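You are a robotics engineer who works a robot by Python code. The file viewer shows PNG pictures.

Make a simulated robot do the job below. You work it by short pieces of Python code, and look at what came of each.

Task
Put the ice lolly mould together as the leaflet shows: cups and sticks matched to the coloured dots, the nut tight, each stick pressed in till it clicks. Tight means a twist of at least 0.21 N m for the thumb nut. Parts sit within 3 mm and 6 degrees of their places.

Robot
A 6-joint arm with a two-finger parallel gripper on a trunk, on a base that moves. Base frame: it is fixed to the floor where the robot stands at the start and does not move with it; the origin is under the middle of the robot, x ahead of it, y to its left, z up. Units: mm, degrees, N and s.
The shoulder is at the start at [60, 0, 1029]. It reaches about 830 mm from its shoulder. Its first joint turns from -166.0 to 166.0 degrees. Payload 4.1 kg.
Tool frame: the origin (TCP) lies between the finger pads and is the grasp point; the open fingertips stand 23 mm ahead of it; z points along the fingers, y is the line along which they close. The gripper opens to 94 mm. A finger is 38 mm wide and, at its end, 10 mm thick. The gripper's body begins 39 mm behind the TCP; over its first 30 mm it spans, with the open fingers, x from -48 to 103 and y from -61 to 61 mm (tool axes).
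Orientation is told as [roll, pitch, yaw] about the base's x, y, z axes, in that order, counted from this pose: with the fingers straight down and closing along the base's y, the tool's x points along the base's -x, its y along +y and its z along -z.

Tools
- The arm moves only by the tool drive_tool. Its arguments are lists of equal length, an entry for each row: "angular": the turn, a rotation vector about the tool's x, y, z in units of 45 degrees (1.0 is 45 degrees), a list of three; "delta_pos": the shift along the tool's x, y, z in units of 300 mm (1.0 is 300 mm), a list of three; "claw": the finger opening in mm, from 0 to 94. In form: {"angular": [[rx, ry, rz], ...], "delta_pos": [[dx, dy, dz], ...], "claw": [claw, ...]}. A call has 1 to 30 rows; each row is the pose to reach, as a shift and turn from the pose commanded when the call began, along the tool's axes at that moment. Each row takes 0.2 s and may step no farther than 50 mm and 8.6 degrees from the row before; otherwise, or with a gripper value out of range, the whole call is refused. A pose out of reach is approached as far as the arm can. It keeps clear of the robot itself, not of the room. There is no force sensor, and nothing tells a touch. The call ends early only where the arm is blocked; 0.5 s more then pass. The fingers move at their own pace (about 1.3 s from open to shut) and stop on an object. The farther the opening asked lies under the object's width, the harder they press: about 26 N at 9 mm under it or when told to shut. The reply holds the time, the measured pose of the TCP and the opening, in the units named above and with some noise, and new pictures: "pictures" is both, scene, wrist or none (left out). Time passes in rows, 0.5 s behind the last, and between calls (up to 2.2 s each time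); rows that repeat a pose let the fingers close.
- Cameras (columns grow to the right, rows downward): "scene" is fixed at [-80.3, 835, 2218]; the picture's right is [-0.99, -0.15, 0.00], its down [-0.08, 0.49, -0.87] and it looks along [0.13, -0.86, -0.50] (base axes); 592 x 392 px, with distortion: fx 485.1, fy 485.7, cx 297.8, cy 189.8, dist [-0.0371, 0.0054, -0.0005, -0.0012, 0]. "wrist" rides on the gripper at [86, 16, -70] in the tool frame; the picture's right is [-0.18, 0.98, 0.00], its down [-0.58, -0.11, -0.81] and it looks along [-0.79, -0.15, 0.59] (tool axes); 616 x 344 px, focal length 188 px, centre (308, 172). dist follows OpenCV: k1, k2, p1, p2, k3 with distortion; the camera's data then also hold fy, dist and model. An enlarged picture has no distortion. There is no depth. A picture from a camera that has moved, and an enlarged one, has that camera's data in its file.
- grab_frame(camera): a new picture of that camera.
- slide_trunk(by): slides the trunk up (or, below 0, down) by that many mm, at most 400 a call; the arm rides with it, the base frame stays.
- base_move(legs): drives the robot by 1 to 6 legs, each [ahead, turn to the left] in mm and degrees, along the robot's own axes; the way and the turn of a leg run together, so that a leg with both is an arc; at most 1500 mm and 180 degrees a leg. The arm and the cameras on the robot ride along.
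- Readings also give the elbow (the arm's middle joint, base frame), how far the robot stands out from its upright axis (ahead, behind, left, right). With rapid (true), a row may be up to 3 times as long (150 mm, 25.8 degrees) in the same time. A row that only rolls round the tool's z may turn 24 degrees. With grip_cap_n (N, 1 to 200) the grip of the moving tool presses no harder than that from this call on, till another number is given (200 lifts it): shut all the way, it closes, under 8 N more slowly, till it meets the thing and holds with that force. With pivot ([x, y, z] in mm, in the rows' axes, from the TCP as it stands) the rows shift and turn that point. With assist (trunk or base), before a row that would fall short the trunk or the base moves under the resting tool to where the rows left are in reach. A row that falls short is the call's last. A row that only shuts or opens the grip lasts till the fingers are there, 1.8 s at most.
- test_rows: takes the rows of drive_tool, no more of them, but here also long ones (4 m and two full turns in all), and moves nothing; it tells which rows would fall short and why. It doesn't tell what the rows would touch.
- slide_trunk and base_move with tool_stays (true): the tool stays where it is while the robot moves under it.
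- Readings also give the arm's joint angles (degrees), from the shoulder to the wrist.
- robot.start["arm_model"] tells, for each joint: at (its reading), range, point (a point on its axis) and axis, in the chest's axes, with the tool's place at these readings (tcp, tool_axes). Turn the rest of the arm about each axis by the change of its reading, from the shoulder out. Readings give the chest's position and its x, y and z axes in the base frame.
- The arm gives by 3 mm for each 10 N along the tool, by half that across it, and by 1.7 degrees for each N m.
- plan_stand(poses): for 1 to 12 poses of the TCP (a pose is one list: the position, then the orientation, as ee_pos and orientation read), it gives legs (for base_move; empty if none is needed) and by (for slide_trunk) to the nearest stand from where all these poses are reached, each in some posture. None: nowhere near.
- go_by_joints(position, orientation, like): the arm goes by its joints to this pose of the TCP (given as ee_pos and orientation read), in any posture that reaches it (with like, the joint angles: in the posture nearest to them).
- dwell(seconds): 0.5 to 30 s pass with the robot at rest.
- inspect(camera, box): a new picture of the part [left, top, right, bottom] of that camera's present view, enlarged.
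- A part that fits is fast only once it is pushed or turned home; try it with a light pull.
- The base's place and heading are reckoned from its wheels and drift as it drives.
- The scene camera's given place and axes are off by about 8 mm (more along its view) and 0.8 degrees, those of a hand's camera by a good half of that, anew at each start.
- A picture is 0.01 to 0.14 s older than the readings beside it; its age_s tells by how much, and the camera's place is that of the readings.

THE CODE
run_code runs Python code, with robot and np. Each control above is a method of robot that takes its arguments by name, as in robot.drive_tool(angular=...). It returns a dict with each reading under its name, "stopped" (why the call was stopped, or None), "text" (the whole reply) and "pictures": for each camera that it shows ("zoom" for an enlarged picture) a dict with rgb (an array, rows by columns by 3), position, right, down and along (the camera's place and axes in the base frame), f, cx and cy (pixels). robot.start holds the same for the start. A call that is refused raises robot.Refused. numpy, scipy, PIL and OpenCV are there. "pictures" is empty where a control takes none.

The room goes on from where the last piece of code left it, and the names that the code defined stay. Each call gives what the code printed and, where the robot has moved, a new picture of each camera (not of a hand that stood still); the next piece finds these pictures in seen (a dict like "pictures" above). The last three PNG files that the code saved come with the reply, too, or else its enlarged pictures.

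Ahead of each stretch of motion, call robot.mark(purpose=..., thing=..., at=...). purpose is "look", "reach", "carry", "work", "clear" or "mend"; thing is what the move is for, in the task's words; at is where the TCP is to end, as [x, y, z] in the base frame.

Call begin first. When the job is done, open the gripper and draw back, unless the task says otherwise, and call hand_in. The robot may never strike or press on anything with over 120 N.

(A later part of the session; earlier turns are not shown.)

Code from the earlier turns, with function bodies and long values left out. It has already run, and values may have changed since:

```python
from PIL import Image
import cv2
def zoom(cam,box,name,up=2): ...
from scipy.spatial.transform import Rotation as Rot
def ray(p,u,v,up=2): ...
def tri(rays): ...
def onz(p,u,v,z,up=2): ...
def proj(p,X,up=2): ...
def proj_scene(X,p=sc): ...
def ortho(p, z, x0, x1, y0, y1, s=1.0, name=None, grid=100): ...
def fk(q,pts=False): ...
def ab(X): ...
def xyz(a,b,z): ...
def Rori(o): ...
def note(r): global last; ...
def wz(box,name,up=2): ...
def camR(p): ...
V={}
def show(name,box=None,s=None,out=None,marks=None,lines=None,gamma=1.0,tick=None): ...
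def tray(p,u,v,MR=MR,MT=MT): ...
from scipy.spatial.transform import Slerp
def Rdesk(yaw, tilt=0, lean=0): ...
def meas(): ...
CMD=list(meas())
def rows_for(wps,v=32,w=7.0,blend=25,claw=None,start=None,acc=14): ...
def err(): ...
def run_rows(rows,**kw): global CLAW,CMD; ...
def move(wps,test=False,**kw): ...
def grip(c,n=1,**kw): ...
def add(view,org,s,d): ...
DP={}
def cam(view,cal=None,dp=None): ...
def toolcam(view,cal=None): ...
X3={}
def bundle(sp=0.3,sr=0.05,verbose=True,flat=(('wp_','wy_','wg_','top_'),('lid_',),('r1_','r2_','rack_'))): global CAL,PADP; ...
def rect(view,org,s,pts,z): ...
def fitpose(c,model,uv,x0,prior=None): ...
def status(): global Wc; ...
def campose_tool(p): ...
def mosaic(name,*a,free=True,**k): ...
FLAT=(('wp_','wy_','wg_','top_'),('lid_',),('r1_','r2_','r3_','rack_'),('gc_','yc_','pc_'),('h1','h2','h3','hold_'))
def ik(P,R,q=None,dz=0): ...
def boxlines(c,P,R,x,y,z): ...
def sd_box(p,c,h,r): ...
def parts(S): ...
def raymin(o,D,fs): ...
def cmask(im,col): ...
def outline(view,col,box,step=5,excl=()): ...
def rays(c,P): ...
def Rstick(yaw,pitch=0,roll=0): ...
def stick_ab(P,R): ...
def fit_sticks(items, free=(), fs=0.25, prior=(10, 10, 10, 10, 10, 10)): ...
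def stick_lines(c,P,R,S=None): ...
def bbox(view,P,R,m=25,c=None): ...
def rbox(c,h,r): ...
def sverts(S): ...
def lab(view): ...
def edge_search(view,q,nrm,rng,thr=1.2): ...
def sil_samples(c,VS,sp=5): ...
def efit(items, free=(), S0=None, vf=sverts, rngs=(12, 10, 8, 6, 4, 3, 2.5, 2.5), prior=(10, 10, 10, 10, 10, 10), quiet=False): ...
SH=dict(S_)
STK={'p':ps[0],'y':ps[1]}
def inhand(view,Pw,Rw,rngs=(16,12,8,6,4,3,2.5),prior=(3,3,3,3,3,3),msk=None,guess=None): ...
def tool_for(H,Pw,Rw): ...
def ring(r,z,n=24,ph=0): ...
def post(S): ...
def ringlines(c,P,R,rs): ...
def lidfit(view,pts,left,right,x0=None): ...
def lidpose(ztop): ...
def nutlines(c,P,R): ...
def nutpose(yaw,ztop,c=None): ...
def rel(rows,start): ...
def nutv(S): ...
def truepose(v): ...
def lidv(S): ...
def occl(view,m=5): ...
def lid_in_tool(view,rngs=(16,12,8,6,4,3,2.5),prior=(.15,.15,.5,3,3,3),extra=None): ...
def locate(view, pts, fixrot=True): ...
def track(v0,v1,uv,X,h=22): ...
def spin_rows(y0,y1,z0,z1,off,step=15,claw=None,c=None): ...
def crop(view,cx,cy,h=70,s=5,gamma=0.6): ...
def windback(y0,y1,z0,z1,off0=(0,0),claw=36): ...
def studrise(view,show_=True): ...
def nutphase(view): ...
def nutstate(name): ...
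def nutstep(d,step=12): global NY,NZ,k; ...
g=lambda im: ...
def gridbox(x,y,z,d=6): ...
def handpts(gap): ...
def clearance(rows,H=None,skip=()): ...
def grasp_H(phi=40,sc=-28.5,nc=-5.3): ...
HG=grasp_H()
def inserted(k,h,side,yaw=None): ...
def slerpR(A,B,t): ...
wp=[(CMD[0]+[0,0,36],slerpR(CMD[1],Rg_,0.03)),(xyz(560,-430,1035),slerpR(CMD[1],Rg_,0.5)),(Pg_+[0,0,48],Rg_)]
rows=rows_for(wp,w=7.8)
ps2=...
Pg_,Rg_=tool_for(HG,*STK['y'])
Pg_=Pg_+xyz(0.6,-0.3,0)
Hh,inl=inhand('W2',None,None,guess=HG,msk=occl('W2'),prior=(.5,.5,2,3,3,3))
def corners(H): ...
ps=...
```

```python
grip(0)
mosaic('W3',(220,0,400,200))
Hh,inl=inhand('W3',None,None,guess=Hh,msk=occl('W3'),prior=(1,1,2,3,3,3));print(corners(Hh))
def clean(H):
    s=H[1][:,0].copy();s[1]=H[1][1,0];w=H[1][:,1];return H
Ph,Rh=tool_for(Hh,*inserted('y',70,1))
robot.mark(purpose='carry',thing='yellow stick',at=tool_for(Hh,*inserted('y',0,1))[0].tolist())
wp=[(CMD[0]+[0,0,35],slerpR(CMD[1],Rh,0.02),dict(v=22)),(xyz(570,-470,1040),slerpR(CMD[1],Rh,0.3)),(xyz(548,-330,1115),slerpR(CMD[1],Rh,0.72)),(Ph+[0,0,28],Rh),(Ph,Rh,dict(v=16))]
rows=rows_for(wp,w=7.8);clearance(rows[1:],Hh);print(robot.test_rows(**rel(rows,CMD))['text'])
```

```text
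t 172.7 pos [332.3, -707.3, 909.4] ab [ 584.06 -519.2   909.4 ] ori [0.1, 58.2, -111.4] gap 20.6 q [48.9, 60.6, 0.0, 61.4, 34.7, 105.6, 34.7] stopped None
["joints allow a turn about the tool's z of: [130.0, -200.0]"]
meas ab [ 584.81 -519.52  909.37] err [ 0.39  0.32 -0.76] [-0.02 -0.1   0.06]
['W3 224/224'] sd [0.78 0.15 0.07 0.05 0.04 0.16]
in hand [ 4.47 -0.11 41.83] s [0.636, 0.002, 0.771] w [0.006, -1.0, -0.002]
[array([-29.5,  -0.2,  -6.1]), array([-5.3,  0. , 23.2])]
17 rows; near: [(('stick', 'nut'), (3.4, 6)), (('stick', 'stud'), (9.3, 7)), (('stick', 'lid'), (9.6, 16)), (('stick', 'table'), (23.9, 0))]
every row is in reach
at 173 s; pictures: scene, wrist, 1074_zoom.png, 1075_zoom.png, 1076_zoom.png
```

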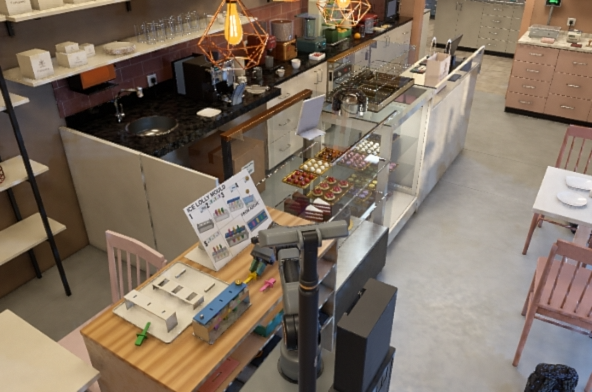

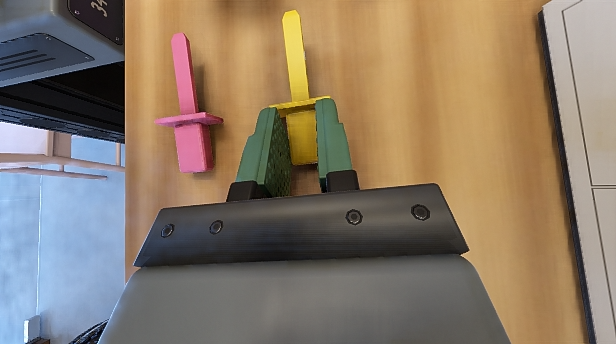

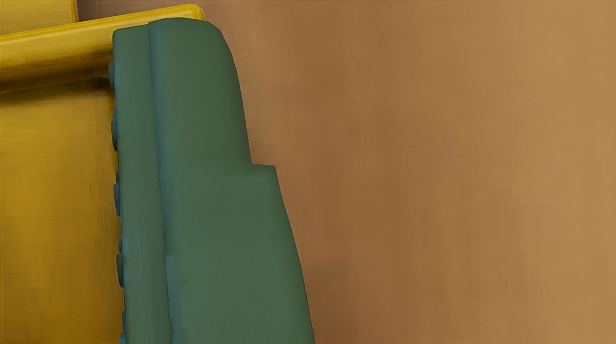

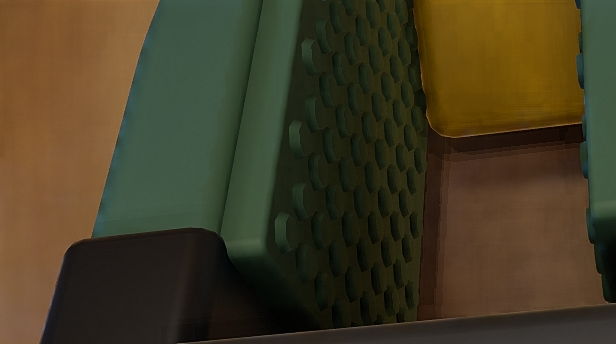

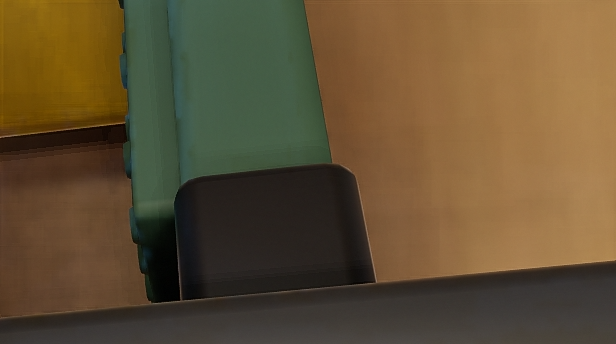

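```python
Ph,Rh=tool_for(Hh,*inserted('y',65,1))
wp=[(CMD[0]+[0,0,40],slerpR(CMD[1],Rh,0.02),dict(v=24)),(xyz(570,-485,1070),slerpR(CMD[1],Rh,0.33)),(xyz(548,-330,1135),slerpR(CMD[1],Rh,0.74)),(Ph+[0,0,32],Rh),(Ph,Rh,dict(v=14))]
rows=rows_for(wp,w=7.8);clearance(rows[1:],Hh);print(robot.test_rows(**rel(rows,CMD))['text'])
run_rows(rows)
mosaic('X1',(130,0,490,200))
Hh2,inl=inhand('X1',None,None,guess=Hh,msk=occl('X1'),prior=(1,1,2,3,3,3));print(corners(Hh2))
def slotlines(c,k,w=14.1,t=6.3):
    P,R=inserted(k,0,1);return [proj(c,np.array([(0,-w/2,-t/2),(0,w/2,-t/2),(0,w/2,t/2),(0,-w/2,t/2),(0,-w/2,-t/2)])@R.T+P,1)]
c=cam('X1')
show('X1',(400,0,1600,900),s=1,lines=stick_lines(toolcam('X1'),*Hh2)+slotlines(c,'y')+slotlines(c,'g'),out='o1')
mosaic('S5',(185,270,245,325),cam='scene');show('S5',s=2.6)
```

```text
18 rows; near: [(('stick', 'lid'), (4.6, 17)), (('stick', 'frame'), (23.6, 17))]
every row is in reach
t 176.9 pos [409.9, -411.4, 1075.3] ab [ 538.82 -216.66 1075.3 ] ori [-0.1, -39.5, -113.4] gap 20.6 q [-18.7, 3.7, 0.0, 114.4, -37.4, 80.3, 122.5] stopped None
["joints allow a turn about the tool's z of: [50.0, -290.0]"]
meas ab [ 539.02 -217.53 1077.04] err [-0.03 -1.02  0.85] [0.02 0.09 0.16]
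['X1 242/242'] sd [0.78 0.15 0.07 0.05 0.04 0.17]
in hand [ 4.34 -0.12 42.1 ] s [0.638, 0.003, 0.77] w [0.013, -1.0, -0.007]
[array([-29.6,  -0.3,  -5.8]), array([-5.3,  0.2, 23.5])]
shown X1 origin (400, 0) scale 1
shown S5 origin (0, 0) scale 2.6
at 177 s; pictures: scene, wrist, o1.png, S5.png
```

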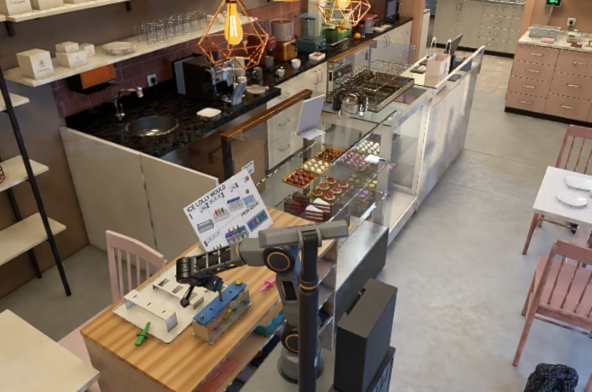

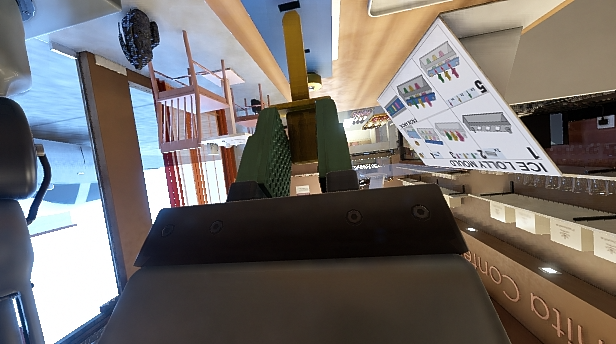

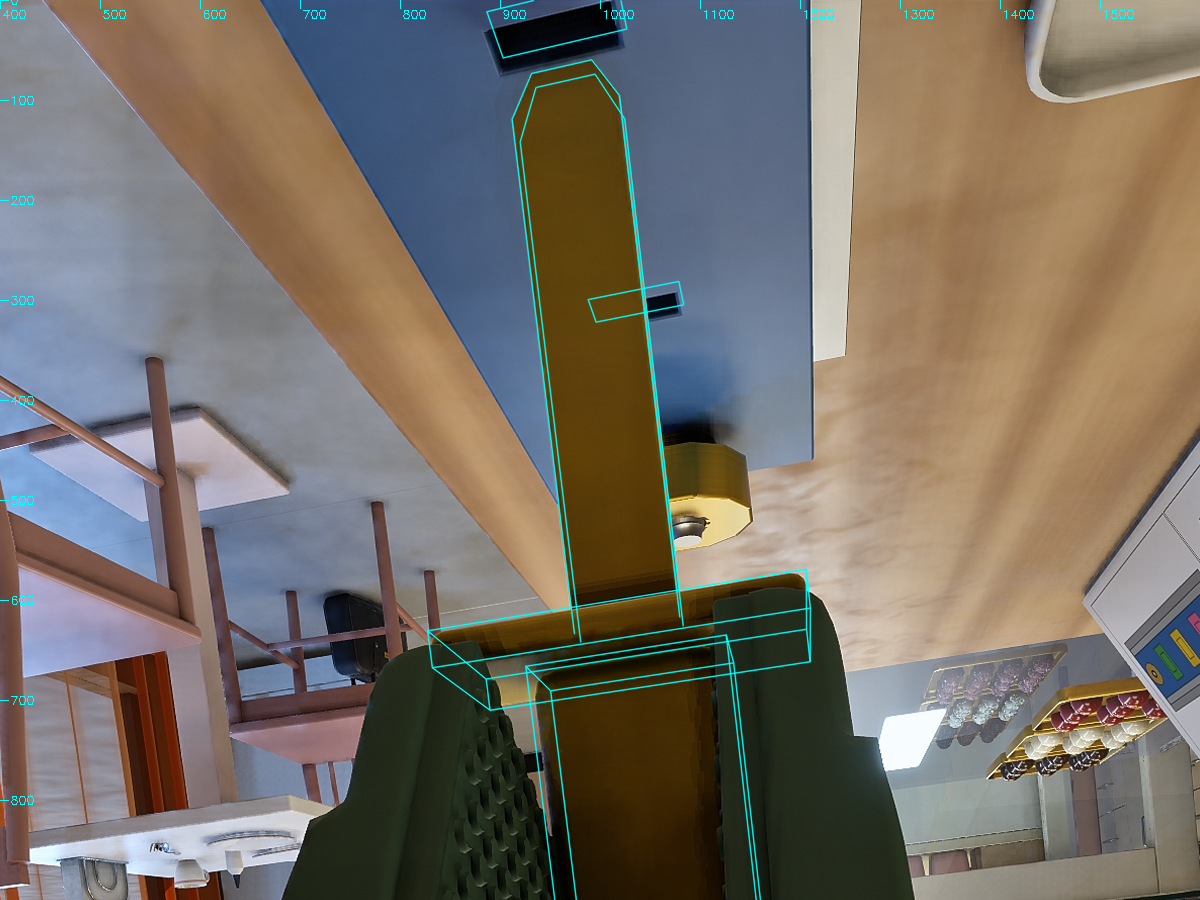

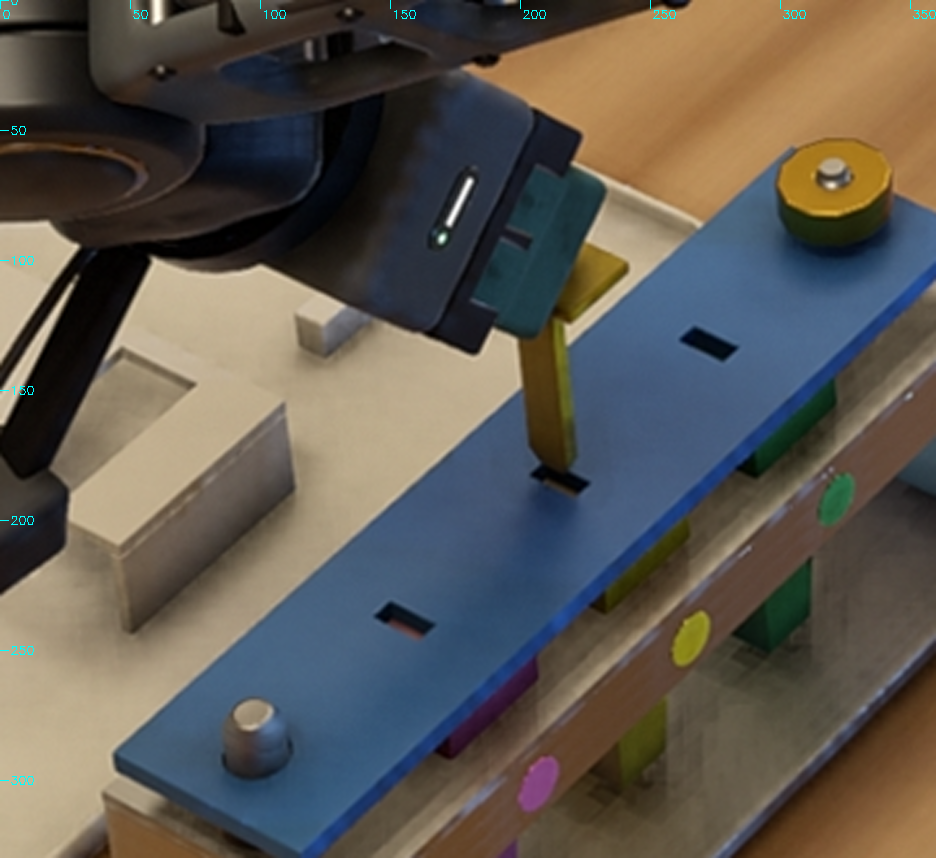

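```python
show('X1',(840,0,1100,170),s=5,out='o1',gamma=0.7)
add('X1',(400,0),1,dict(Ly_fl=(484,32),Ly_fr=(499,76),Ly_br=(626,45),Lg_bl=(678,290),Lg_br=(683,315),L_br=(812,459),top_br=(846,355),stud=(688,538)))
add('W1',(0,0),0.6019,dict(base_fr=(331,92),base_br=(628,30)))
FL2=FLAT+(('blk_',),('L_','Lg_','Ly_'))
bundle(sp=0.6,sr=0.08,flat=FL2,verbose=False);status()
ZL=np.mean([X3[n][2] for n in X3 if n.startswith(('L_','Lg_'))]);print(ZL)
Qy=rect('U2',(1300,0),0.5426,[(937,81),(908,187),(965,165),(1002,53)],ZL);Qg=rect('U2',(1300,0),0.5426,[(510,270),(526,338),(564,323),(549,254)],ZL)
SL={'g':Qg.mean(0),'y':Qy.mean(0)};SL['p']=2*SL['y']-SL['g']
Hh2,inl=inhand('X1',None,None,guess=Hh,msk=occl('X1'),prior=(1,1,2,3,3,3))
Pw,Rw=truepose('X1');tip=Pw+Rw@(Hh2[0]+Hh2[1][:,0]*SH['bl']);print('tip',ab(tip),'slot',SL['y'],'axis',ab(Rw@Hh2[1][:,0]).round(4).tolist(),'hand',ab(Pw),ab(CMD[0]))
DP['S5']=DP['S'];c=cam('S5');print(proj(c,[tip,xyz(*SL['y'])],1)*2.6)
```

```text
shown X1 origin (840, 0) scale 5
A rms 0.88 dp [ 0.03 -0.01  0.05 -0.31  0.09  0.35] bad [('lid_fr', [0.5, -3.3]), ('ytip', [1.0, 4.0])]
B rms 1.16 dp [ 0.02 -0.04 -0.06  0.26 -0.24  0.28] bad [('rack_fl', [2.8, 4.8]), ('pg_tl', [-0.3, -4.6])]
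C rms 1.12 dp [ 0.06  0.13 -0.03  0.43  0.17  0.32] bad [('top_bl', [-4.6, -0.7]), ('r2_br', [-0.5, 2.8]), ('ptip', [1.3, 3.0]), ('pb_r', [3.0, -0.2])]
D rms 0.72 dp [ 0.   -0.01 -0.02  0.02 -0.38 -0.16] bad []
E rms 0.76 dp [-0.05  0.    0.03 -0.25 -0.36  0.74] bad []
F rms 0.84 dp [-0.01  0.05 -0.01 -0.07  0.16  0.08] bad [('pc_br', [-3.0, 0.2])]
G rms 0.69 dp [-0.01 -0.01  0.02  0.03 -0.02 -0.76] bad []
H rms 0.97 dp [ 0.02  0.    0.04 -0.12 -0.05 -0.05] bad [('pc_fl', [-3.2, 0.5]), ('yb_b', [3.5, 0.2])]
I rms 0.75 dp [-0.05  0.01  0.04  0.21 -0.11  0.06] bad [('hold_fr', [2.6, 0.0])]
J rms 0.46 dp [-0.04 -0.01  0.01  0.17 -0.51 -0.45] bad []
L rms 0.68 dp [ 0.03  0.04  0.05  0.37 -0.18 -0.07] bad []
N rms 0.54 dp [-0.   -0.02  0.05 -0.29  0.7   0.3 ] bad []
O rms 0.78 dp [ 0.01  0.02 -0.06 -0.55  0.29  0.04] bad []
O3 rms 1.17 dp [-0.11 -0.06 -0.07 -0.04  0.25 -0.4 ] bad [('Lg_fl', [3.1, 1.4])]
P rms 1.18 dp [ 0.05 -0.    0.08  0.    0.03 -0.69] bad []
Pg rms 0.42 dp [ 0.01 -0.02 -0.02 -0.5  -0.11 -0.34] bad []
Q rms 0.68 dp [-0.02 -0.04 -0.01  0.14  0.33  0.1 ] bad []
Q2 rms 0.91 dp [-0.04  0.02  0.03  0.02 -0.27  0.34] bad []
R1 rms 0.95 dp [ 0.04  0.   -0.02 -0.47  0.42  0.76] bad []
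S rms 0.74 dp [  0.43   0.05  -0.29   7.96 -10.1   -2.69] bad []
U2 rms 1.11 dp [ 0.01  0.04 -0.07  0.22 -0.5  -0.12] bad [('top_fr', [-0.3, -3.8])]
W1 rms 0.13 dp [ 0.02 -0.   -0.01  0.23  0.1   0.29] bad []
X1 rms 0.84 dp [ 0.   -0.    0.01  0.44  0.23 -0.7 ] bad []
CAL [-0.13 -0.62 -0.15 -6.98  2.07  1.41] sd [0.03 0.04 0.06 0.21 0.17 0.56] pad [ 0.85 18.31 22.75  0.45] [0.58 0.27 0.59 0.3 ]
{'p': array([ 539.4 , -186.28,  957.46]), 'y': array([ 538.7 , -240.22,  957.45]), 'g': array([ 537.98, -294.1 ,  957.51])}
stud [ 537.55 -343.01  994.07]
peg [ 540.14 -137.23  987.94]
h1 [ 696.61 -105.29  949.21]
nut [ 698.46 -288.58  898.42]
976.3913878266502
centre [ 538.54 -239.68  976.39] e1 len 14.2 ang -1.0 e2 len 6.4 ang 88.3
centre [ 537.73 -293.59  976.39] e1 len 13.9 ang -0.5 e2 len 6.2 ang 88.1
['X1 242/242'] sd [0.78 0.15 0.07 0.05 0.04 0.17]
in hand [ 4.46 -0.09 41.84] s [0.638, 0.003, 0.77] w [0.013, -1.0, -0.008]
tip [ 538.84 -239.51  980.63] slot [ 538.54 -239.68  976.39] axis [-0.0011, 0.0029, -1.0] hand [ 539.27 -216.51 1075.47] [ 539.05 -216.51 1076.19]
[[555.48 465.13]
 [558.42 478.78]]
at 177 s; pictures: o1.png
```

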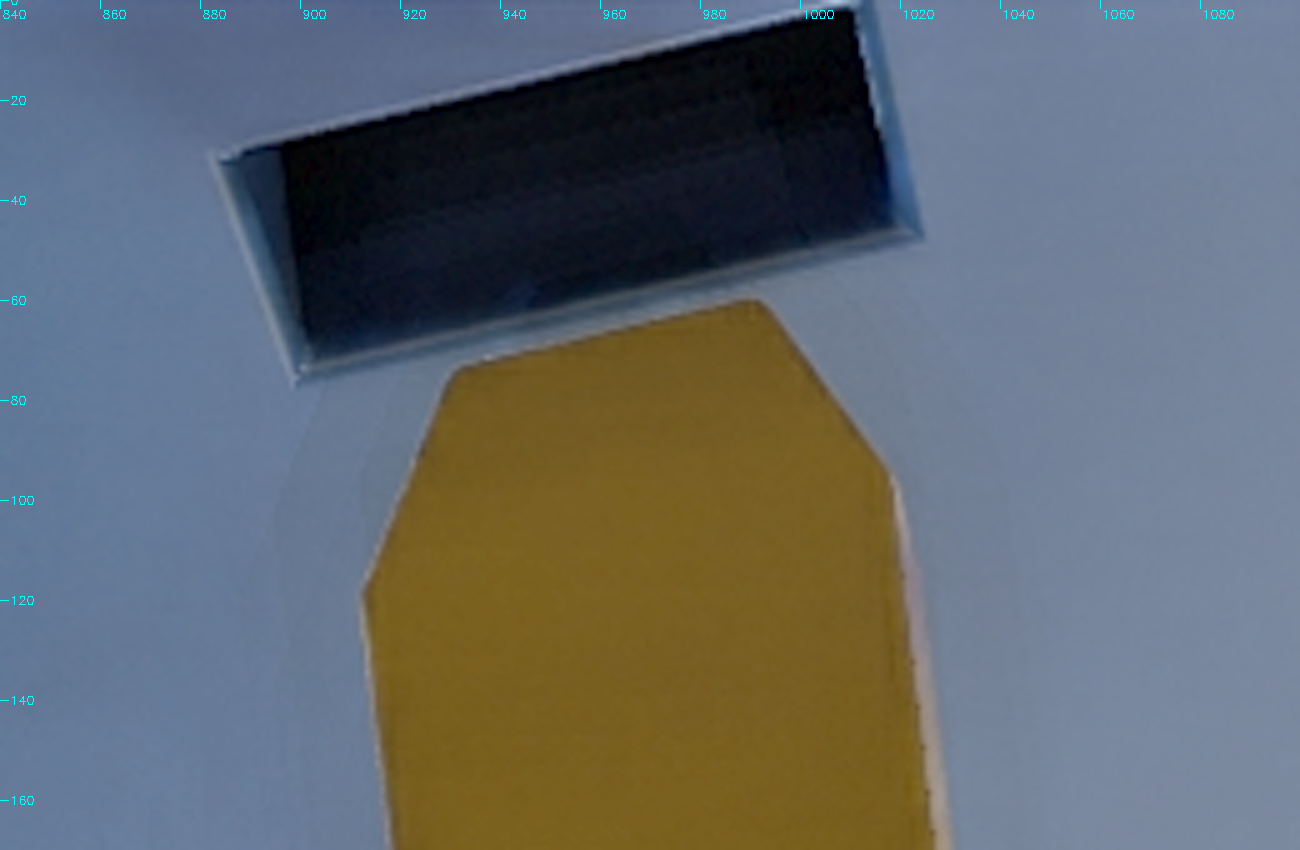

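```python
Hh=Hh2;PI=CMD[0]+xyz(-0.3,-0.15,0);RI=CMD[1].copy()
robot.mark(purpose='work',thing='yellow stick',at=(PI+[0,0,-64]).tolist())
move([(PI+[0,0,-16],RI,dict(v=5))])
mosaic('X2',(200,0,420,200))
def lidmask(view,k):
    oc=occl(view);c=cam(view);P,R=inserted(k,0,1)
    def m(Q):
        o,D=rays(c,Q);t=((P-o)@R[:,2])/(D@R[:,2]);return oc(Q)&((o+D*t[:,None])[:,2]>ZL+3.5)
    return m
Hh2,inl=inhand('X2',None,None,guess=Hh,msk=lidmask('X2','y'),prior=(1,1,2,3,3,3))
show('X2',(100,0,1100,900),s=1,lines=stick_lines(toolcam('X2'),*Hh),out='o1')
```

```text
t 178.3 pos [408.9, -411.1, 1059.7] ab [ 537.78 -216.77 1059.7 ] ori [-0.2, -39.5, -113.5] gap 20.6 q [-18.7, 4.7, 0.0, 116.1, -37.7, 78.0, 124.2] stopped None
["joints allow a turn about the tool's z of: [40.0, -290.0]"]
meas ab [ 539.43 -217.26 1059.66] err [ 0.68 -0.6  -0.53] [0.01 0.1  0.27]
['X2 187/187'] sd [0.91 0.58 0.12 0.06 0.06 0.29]
in hand [ 3.11 -0.45 42.98] s [0.592, -0.007, 0.806] w [0.015, -1.0, -0.02]
shown X2 origin (100, 0) scale 1
at 178 s; pictures: scene, wrist, o1.png
```

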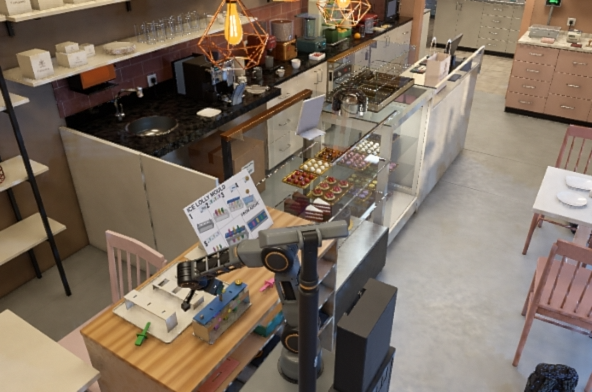

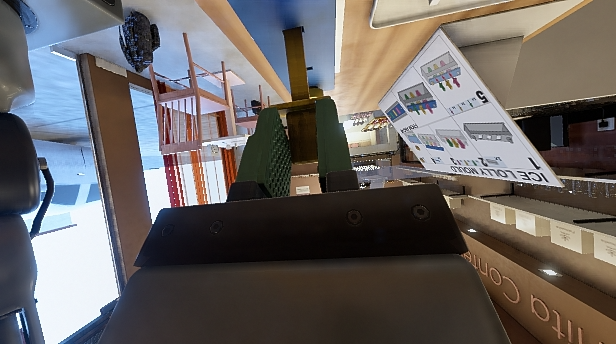

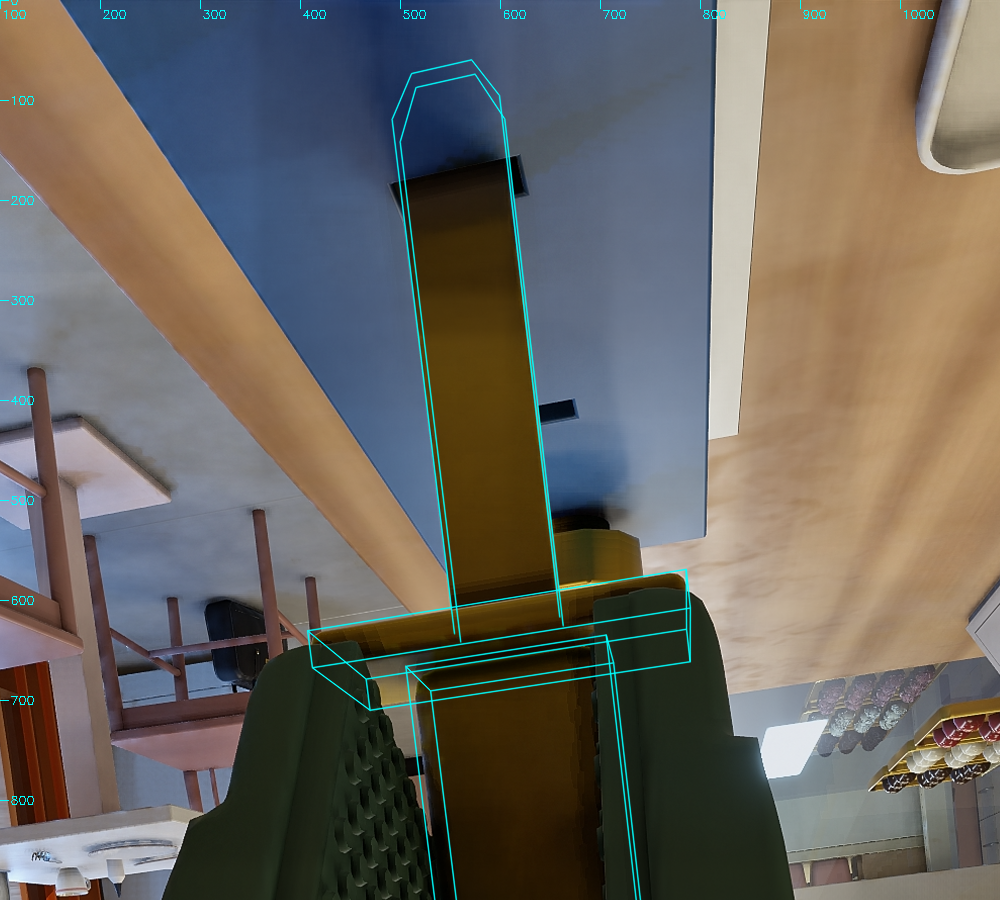

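```python
move([(PI+[0,0,-56],RI,dict(v=14)),(PI+[0,0,-64],RI,dict(v=4))])
mosaic('X3',(200,40,420,200))
show('X3',(200,200,1000,700),s=1.5,lines=stick_lines(toolcam('X3'),*Hh),out='o1',gamma=0.6)
mosaic('S5',(185,270,245,325),cam='scene');show('S5',s=2.6)
```

```text
t 179.8 pos [410.2, -410.4, 1011.7] ab [ 538.7  -215.62 1011.7 ] ori [0.0, -39.6, -113.6] gap 20.6 q [-18.7, 9.0, 0.0, 119.8, -39.1, 71.8, 129.5] stopped None
["joints allow a turn about the tool's z of: [40.0, -300.0]"]
meas ab [ 538.51 -217.63 1013.98] err [-0.24 -0.98  1.79] [-0.    0.08  0.15]
shown X3 origin (200, 200) scale 1.5
shown S5 origin (0, 0) scale 2.6
at 180 s; pictures: scene, wrist, o1.png, S5.png
```

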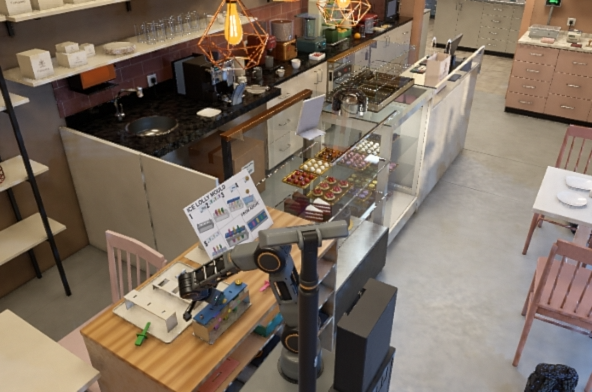

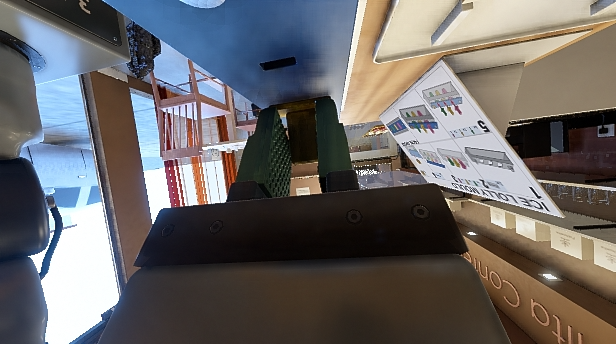

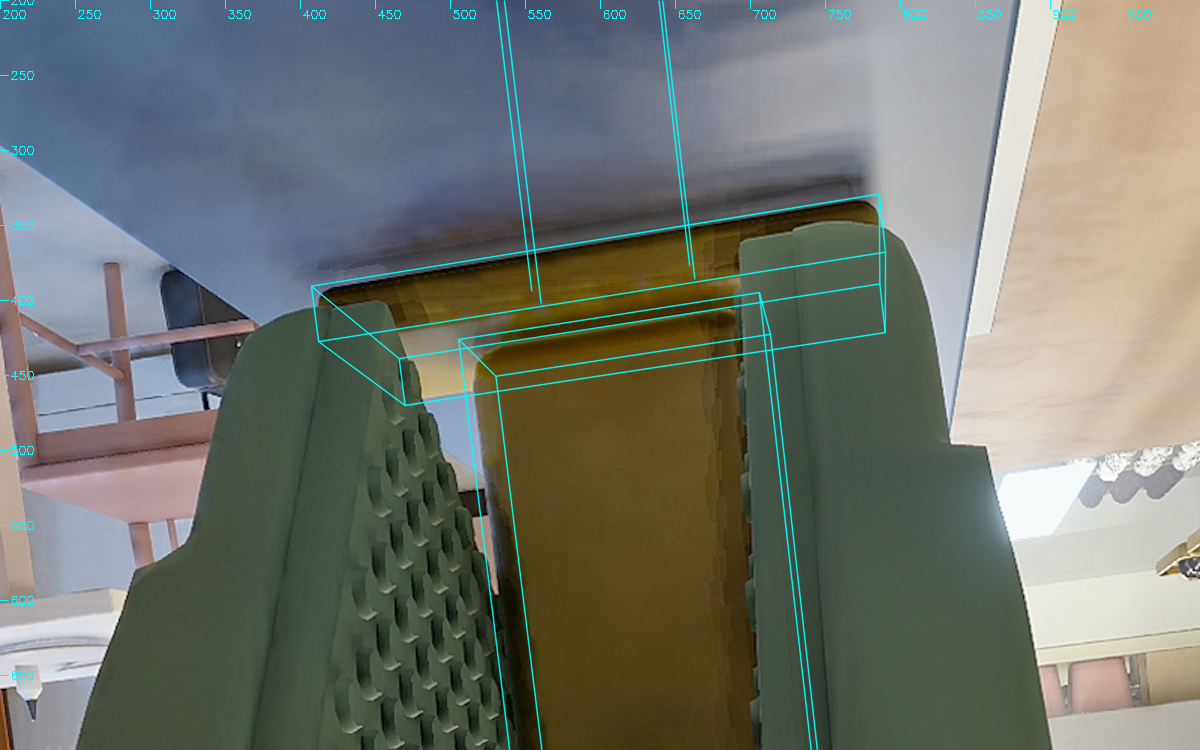

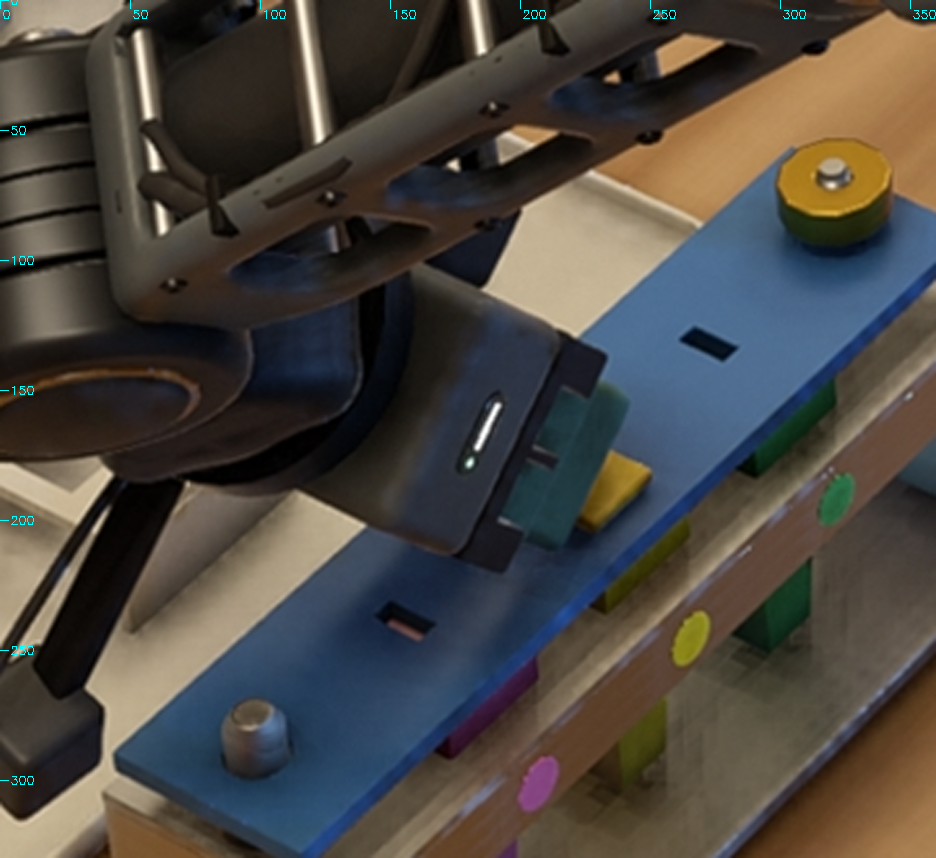

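```python
mosaic('X3',(170,0,450,160))
c=cam('X3');show('X3',(300,0,1300,800),s=1.2,lines=slotlines(c,'p'),marks=proj(c,[X3['top_br'],X3['L_br'],X3['blk_fr'],X3['blk_br']],1),out='o1',gamma=0.6)
```

```text
shown X3 origin (300, 0) scale 1.2
at 180 s; pictures: o1.png
```

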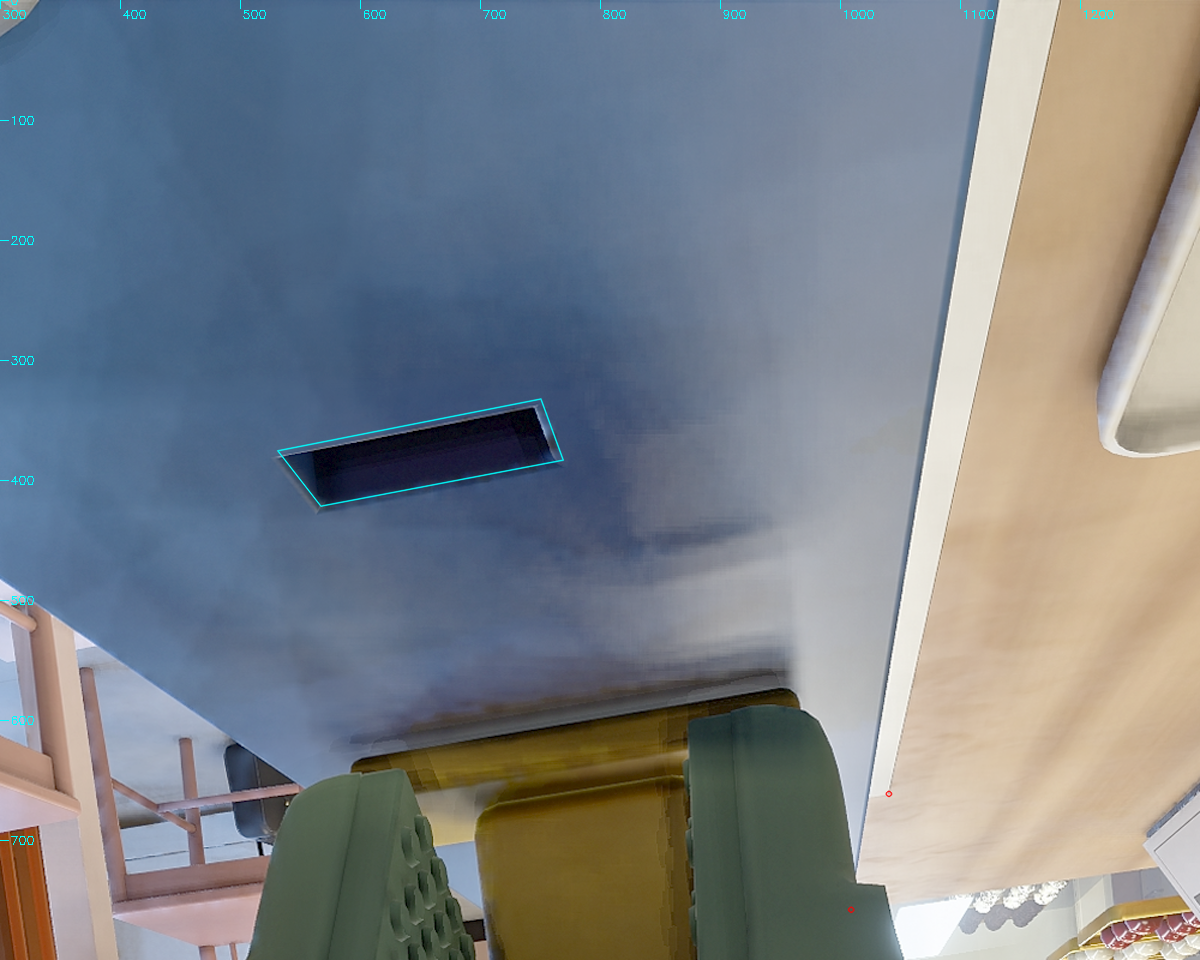

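```python
P_,R_=inserted('p',0,1);XS=np.array([(0,-7.05,3.15),(0,7.05,3.15),(0,7.05,-3.15),(0,-7.05,-3.15)])@R_.T+P_
u0=proj(cam('X3'),XS,1);obs=np.array([(273,457),(540,403),(562,464),(318,513)])/1.2+[300,0]
obs=obs[[np.linalg.norm(obs-u,axis=1).argmin() for u in u0]]
XS=np.vstack([XS,X3['top_br']]);obs=np.vstack([obs,[300+891/1.2,795/1.2]])
def guard_h(v,X,uv,H):
    Pt=locate(v,list(zip(X,uv)));Pw,Rw=truepose(v);g=Pw+Rw@H[0];print('   guard above lid',round(g[2]-ZL,2),'hand above aim',round(Pw[2]-V[v]['cmd'][2],2))
guard_h('X3',XS,obs,Hh)
move([(PI+[0,0,-68],RI,dict(v=2.5))])
mosaic('X4',(170,0,450,160));uv4=track('X3','X4',obs,XS,h=16);guard_h('X4',XS,uv4,Hh)
def side(v0,v1,box=(500,500,1050,750),out='o1'):
    x0,y0,x1,y1=box;f=lambda v:(255*(cv2.resize(V[v]['rgb'][y0:y1,x0:x1],None,fx=2,fy=2,interpolation=cv2.INTER_CUBIC)/255.)**0.6).astype(np.uint8)
    Image.fromarray(np.vstack([f(v0),f(v1)])).save(out+'.png')
side('X3','X4')
```

```text
X3 hand [ 538.57 -217.6  1011.89] cmd [ 538.75 -216.66 1012.19] fused [ 538.65 -216.64 1012.62] res 1.1
   guard above lid 0.4 hand above aim -0.3
t 180.7 pos [411.7, -411.5, 1012.8] ab [ 540.52 -216.04 1012.8 ] ori [0.1, -39.9, -113.5] gap 20.6 q [-18.8, 9.3, 0.0, 119.8, -39.3, 71.8, 129.8] stopped None
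["joints allow a turn about the tool's z of: [40.0, -300.0]"]
meas ab [ 539.08 -216.41 1013.84] err [0.33 0.25 5.66] [-0.32 -0.06  0.16]
X4 hand [ 538.47 -217.69 1011.1 ] cmd [ 538.75 -216.66 1008.19] fused [ 539.45 -216.37 1011.61] res 2.4
   guard above lid -0.26 hand above aim 2.91
at 181 s; pictures: scene, wrist, o1.png
```

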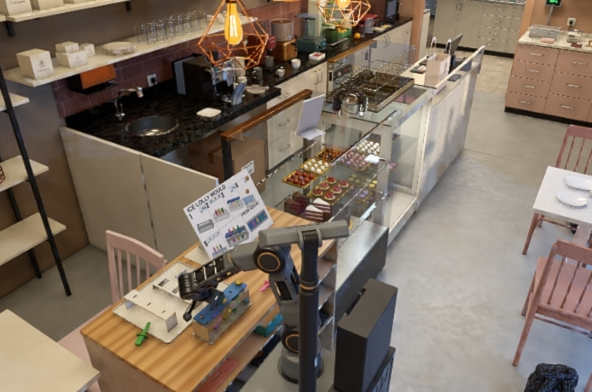

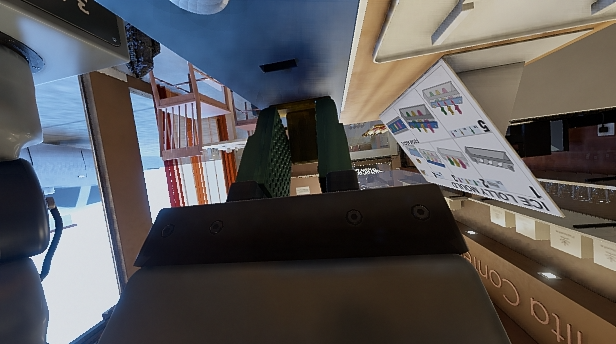

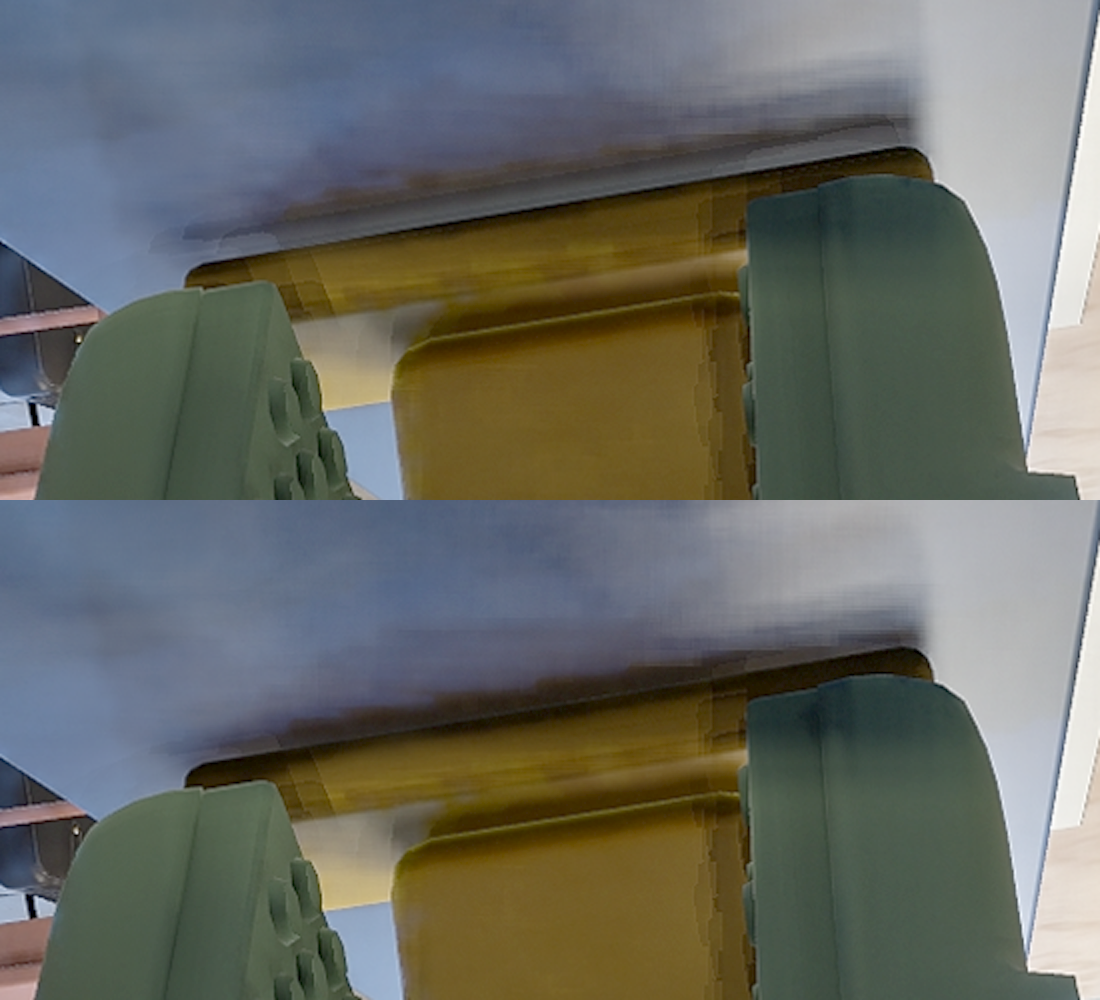

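```python
move([(PI+[0,0,-62.4],RI,dict(v=3))])
mosaic('X5',(170,0,450,160));uv5=track('X4','X5',uv4,XS,h=16);guard_h('X5',XS,uv5,Hh)
side('X4','X5')
```

```text
t 181.8 pos [411.7, -411.6, 1012.9] ab [ 540.55 -216.13 1012.9 ] ori [-0.1, -39.5, -113.5] gap 20.6 q [-18.7, 9.0, 0.0, 119.9, -39.1, 71.8, 129.5] stopped None
["joints allow a turn about the tool's z of: [40.0, -300.0]"]
meas ab [ 540.61 -216.69 1012.23] err [ 1.86 -0.03 -1.56] [-0.19  0.02  0.22]
X5 hand [ 538.58 -217.59 1011.29] cmd [ 538.75 -216.66 1013.79] fused [ 539.97 -216.49 1012.97] res 3.0
   guard above lid -0.12 hand above aim -2.5
at 182 s; pictures: scene, wrist, o1.png
```

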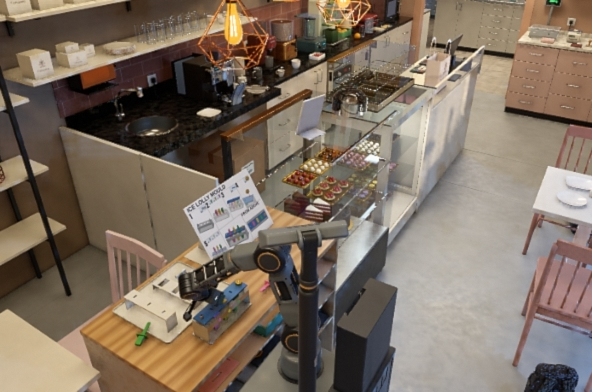

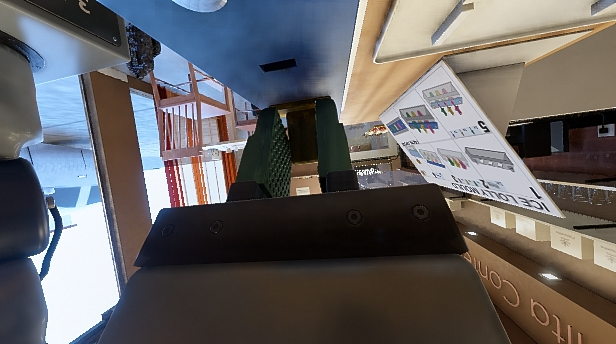

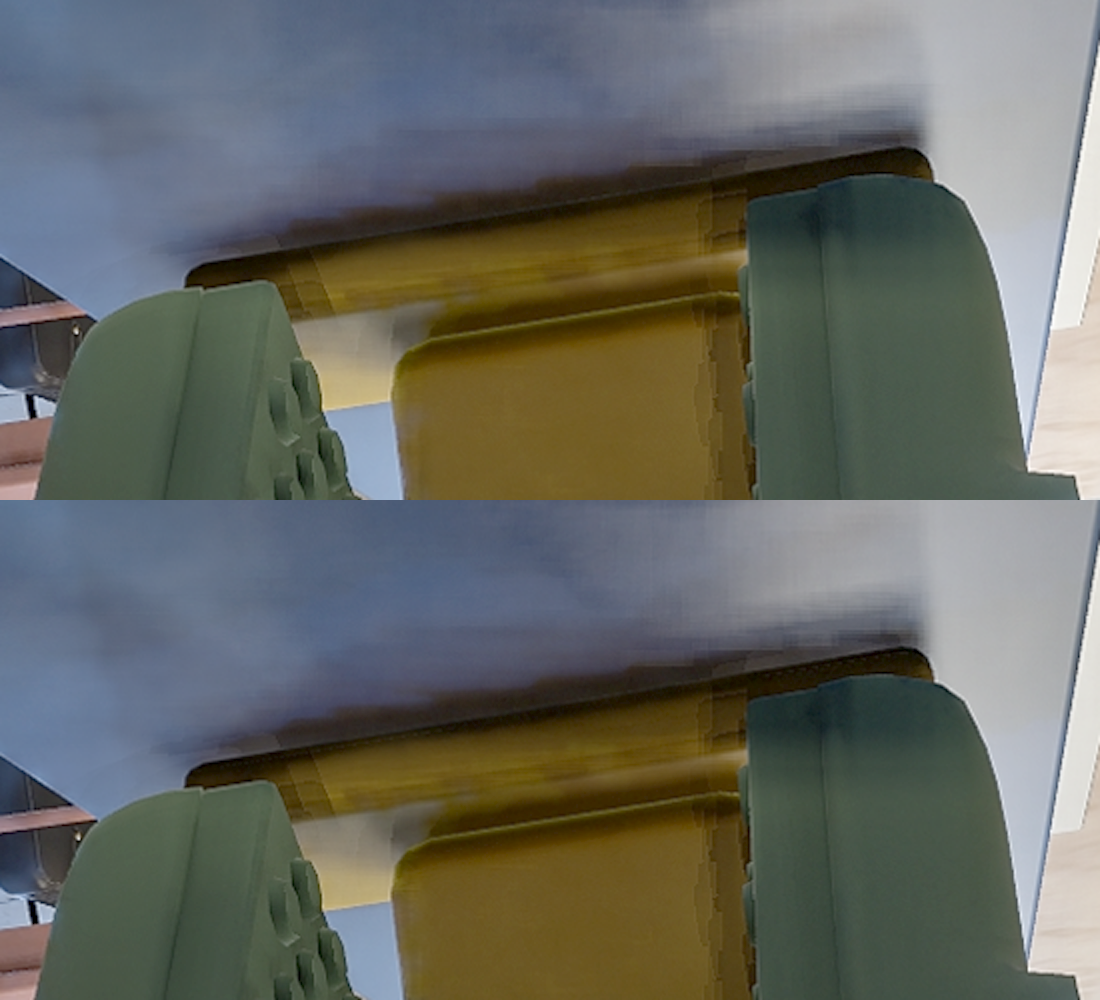

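```python
robot.mark(purpose='clear',thing='yellow stick',at=(CMD[0]+[0,0,60]).tolist())
grip(35)
mosaic('X6',(170,0,450,160));uv6=track('X5','X6',uv5,XS,h=16);guard_h('X6',XS,uv6,Hh)
side('X5','X6')
```

```text
t 182.6 pos [409.7, -411.9, 1013.9] ab [ 538.83 -217.19 1013.9 ] ori [-0.1, -39.5, -113.4] gap 34.9 q [-18.7, 8.9, 0.0, 119.8, -39.1, 71.9, 129.3] stopped None
["joints allow a turn about the tool's z of: [40.0, -300.0]"]
meas ab [ 538.75 -216.63 1013.95] err [-0.    0.03  0.16] [-0.15  0.02  0.22]
X6 hand [ 538.77 -217.31 1013.02] cmd [ 538.75 -216.66 1013.79] fused [ 538.78 -216.83 1013.88] res 19.2
   guard above lid 1.57 hand above aim -0.77
at 183 s; pictures: scene, wrist, o1.png
```

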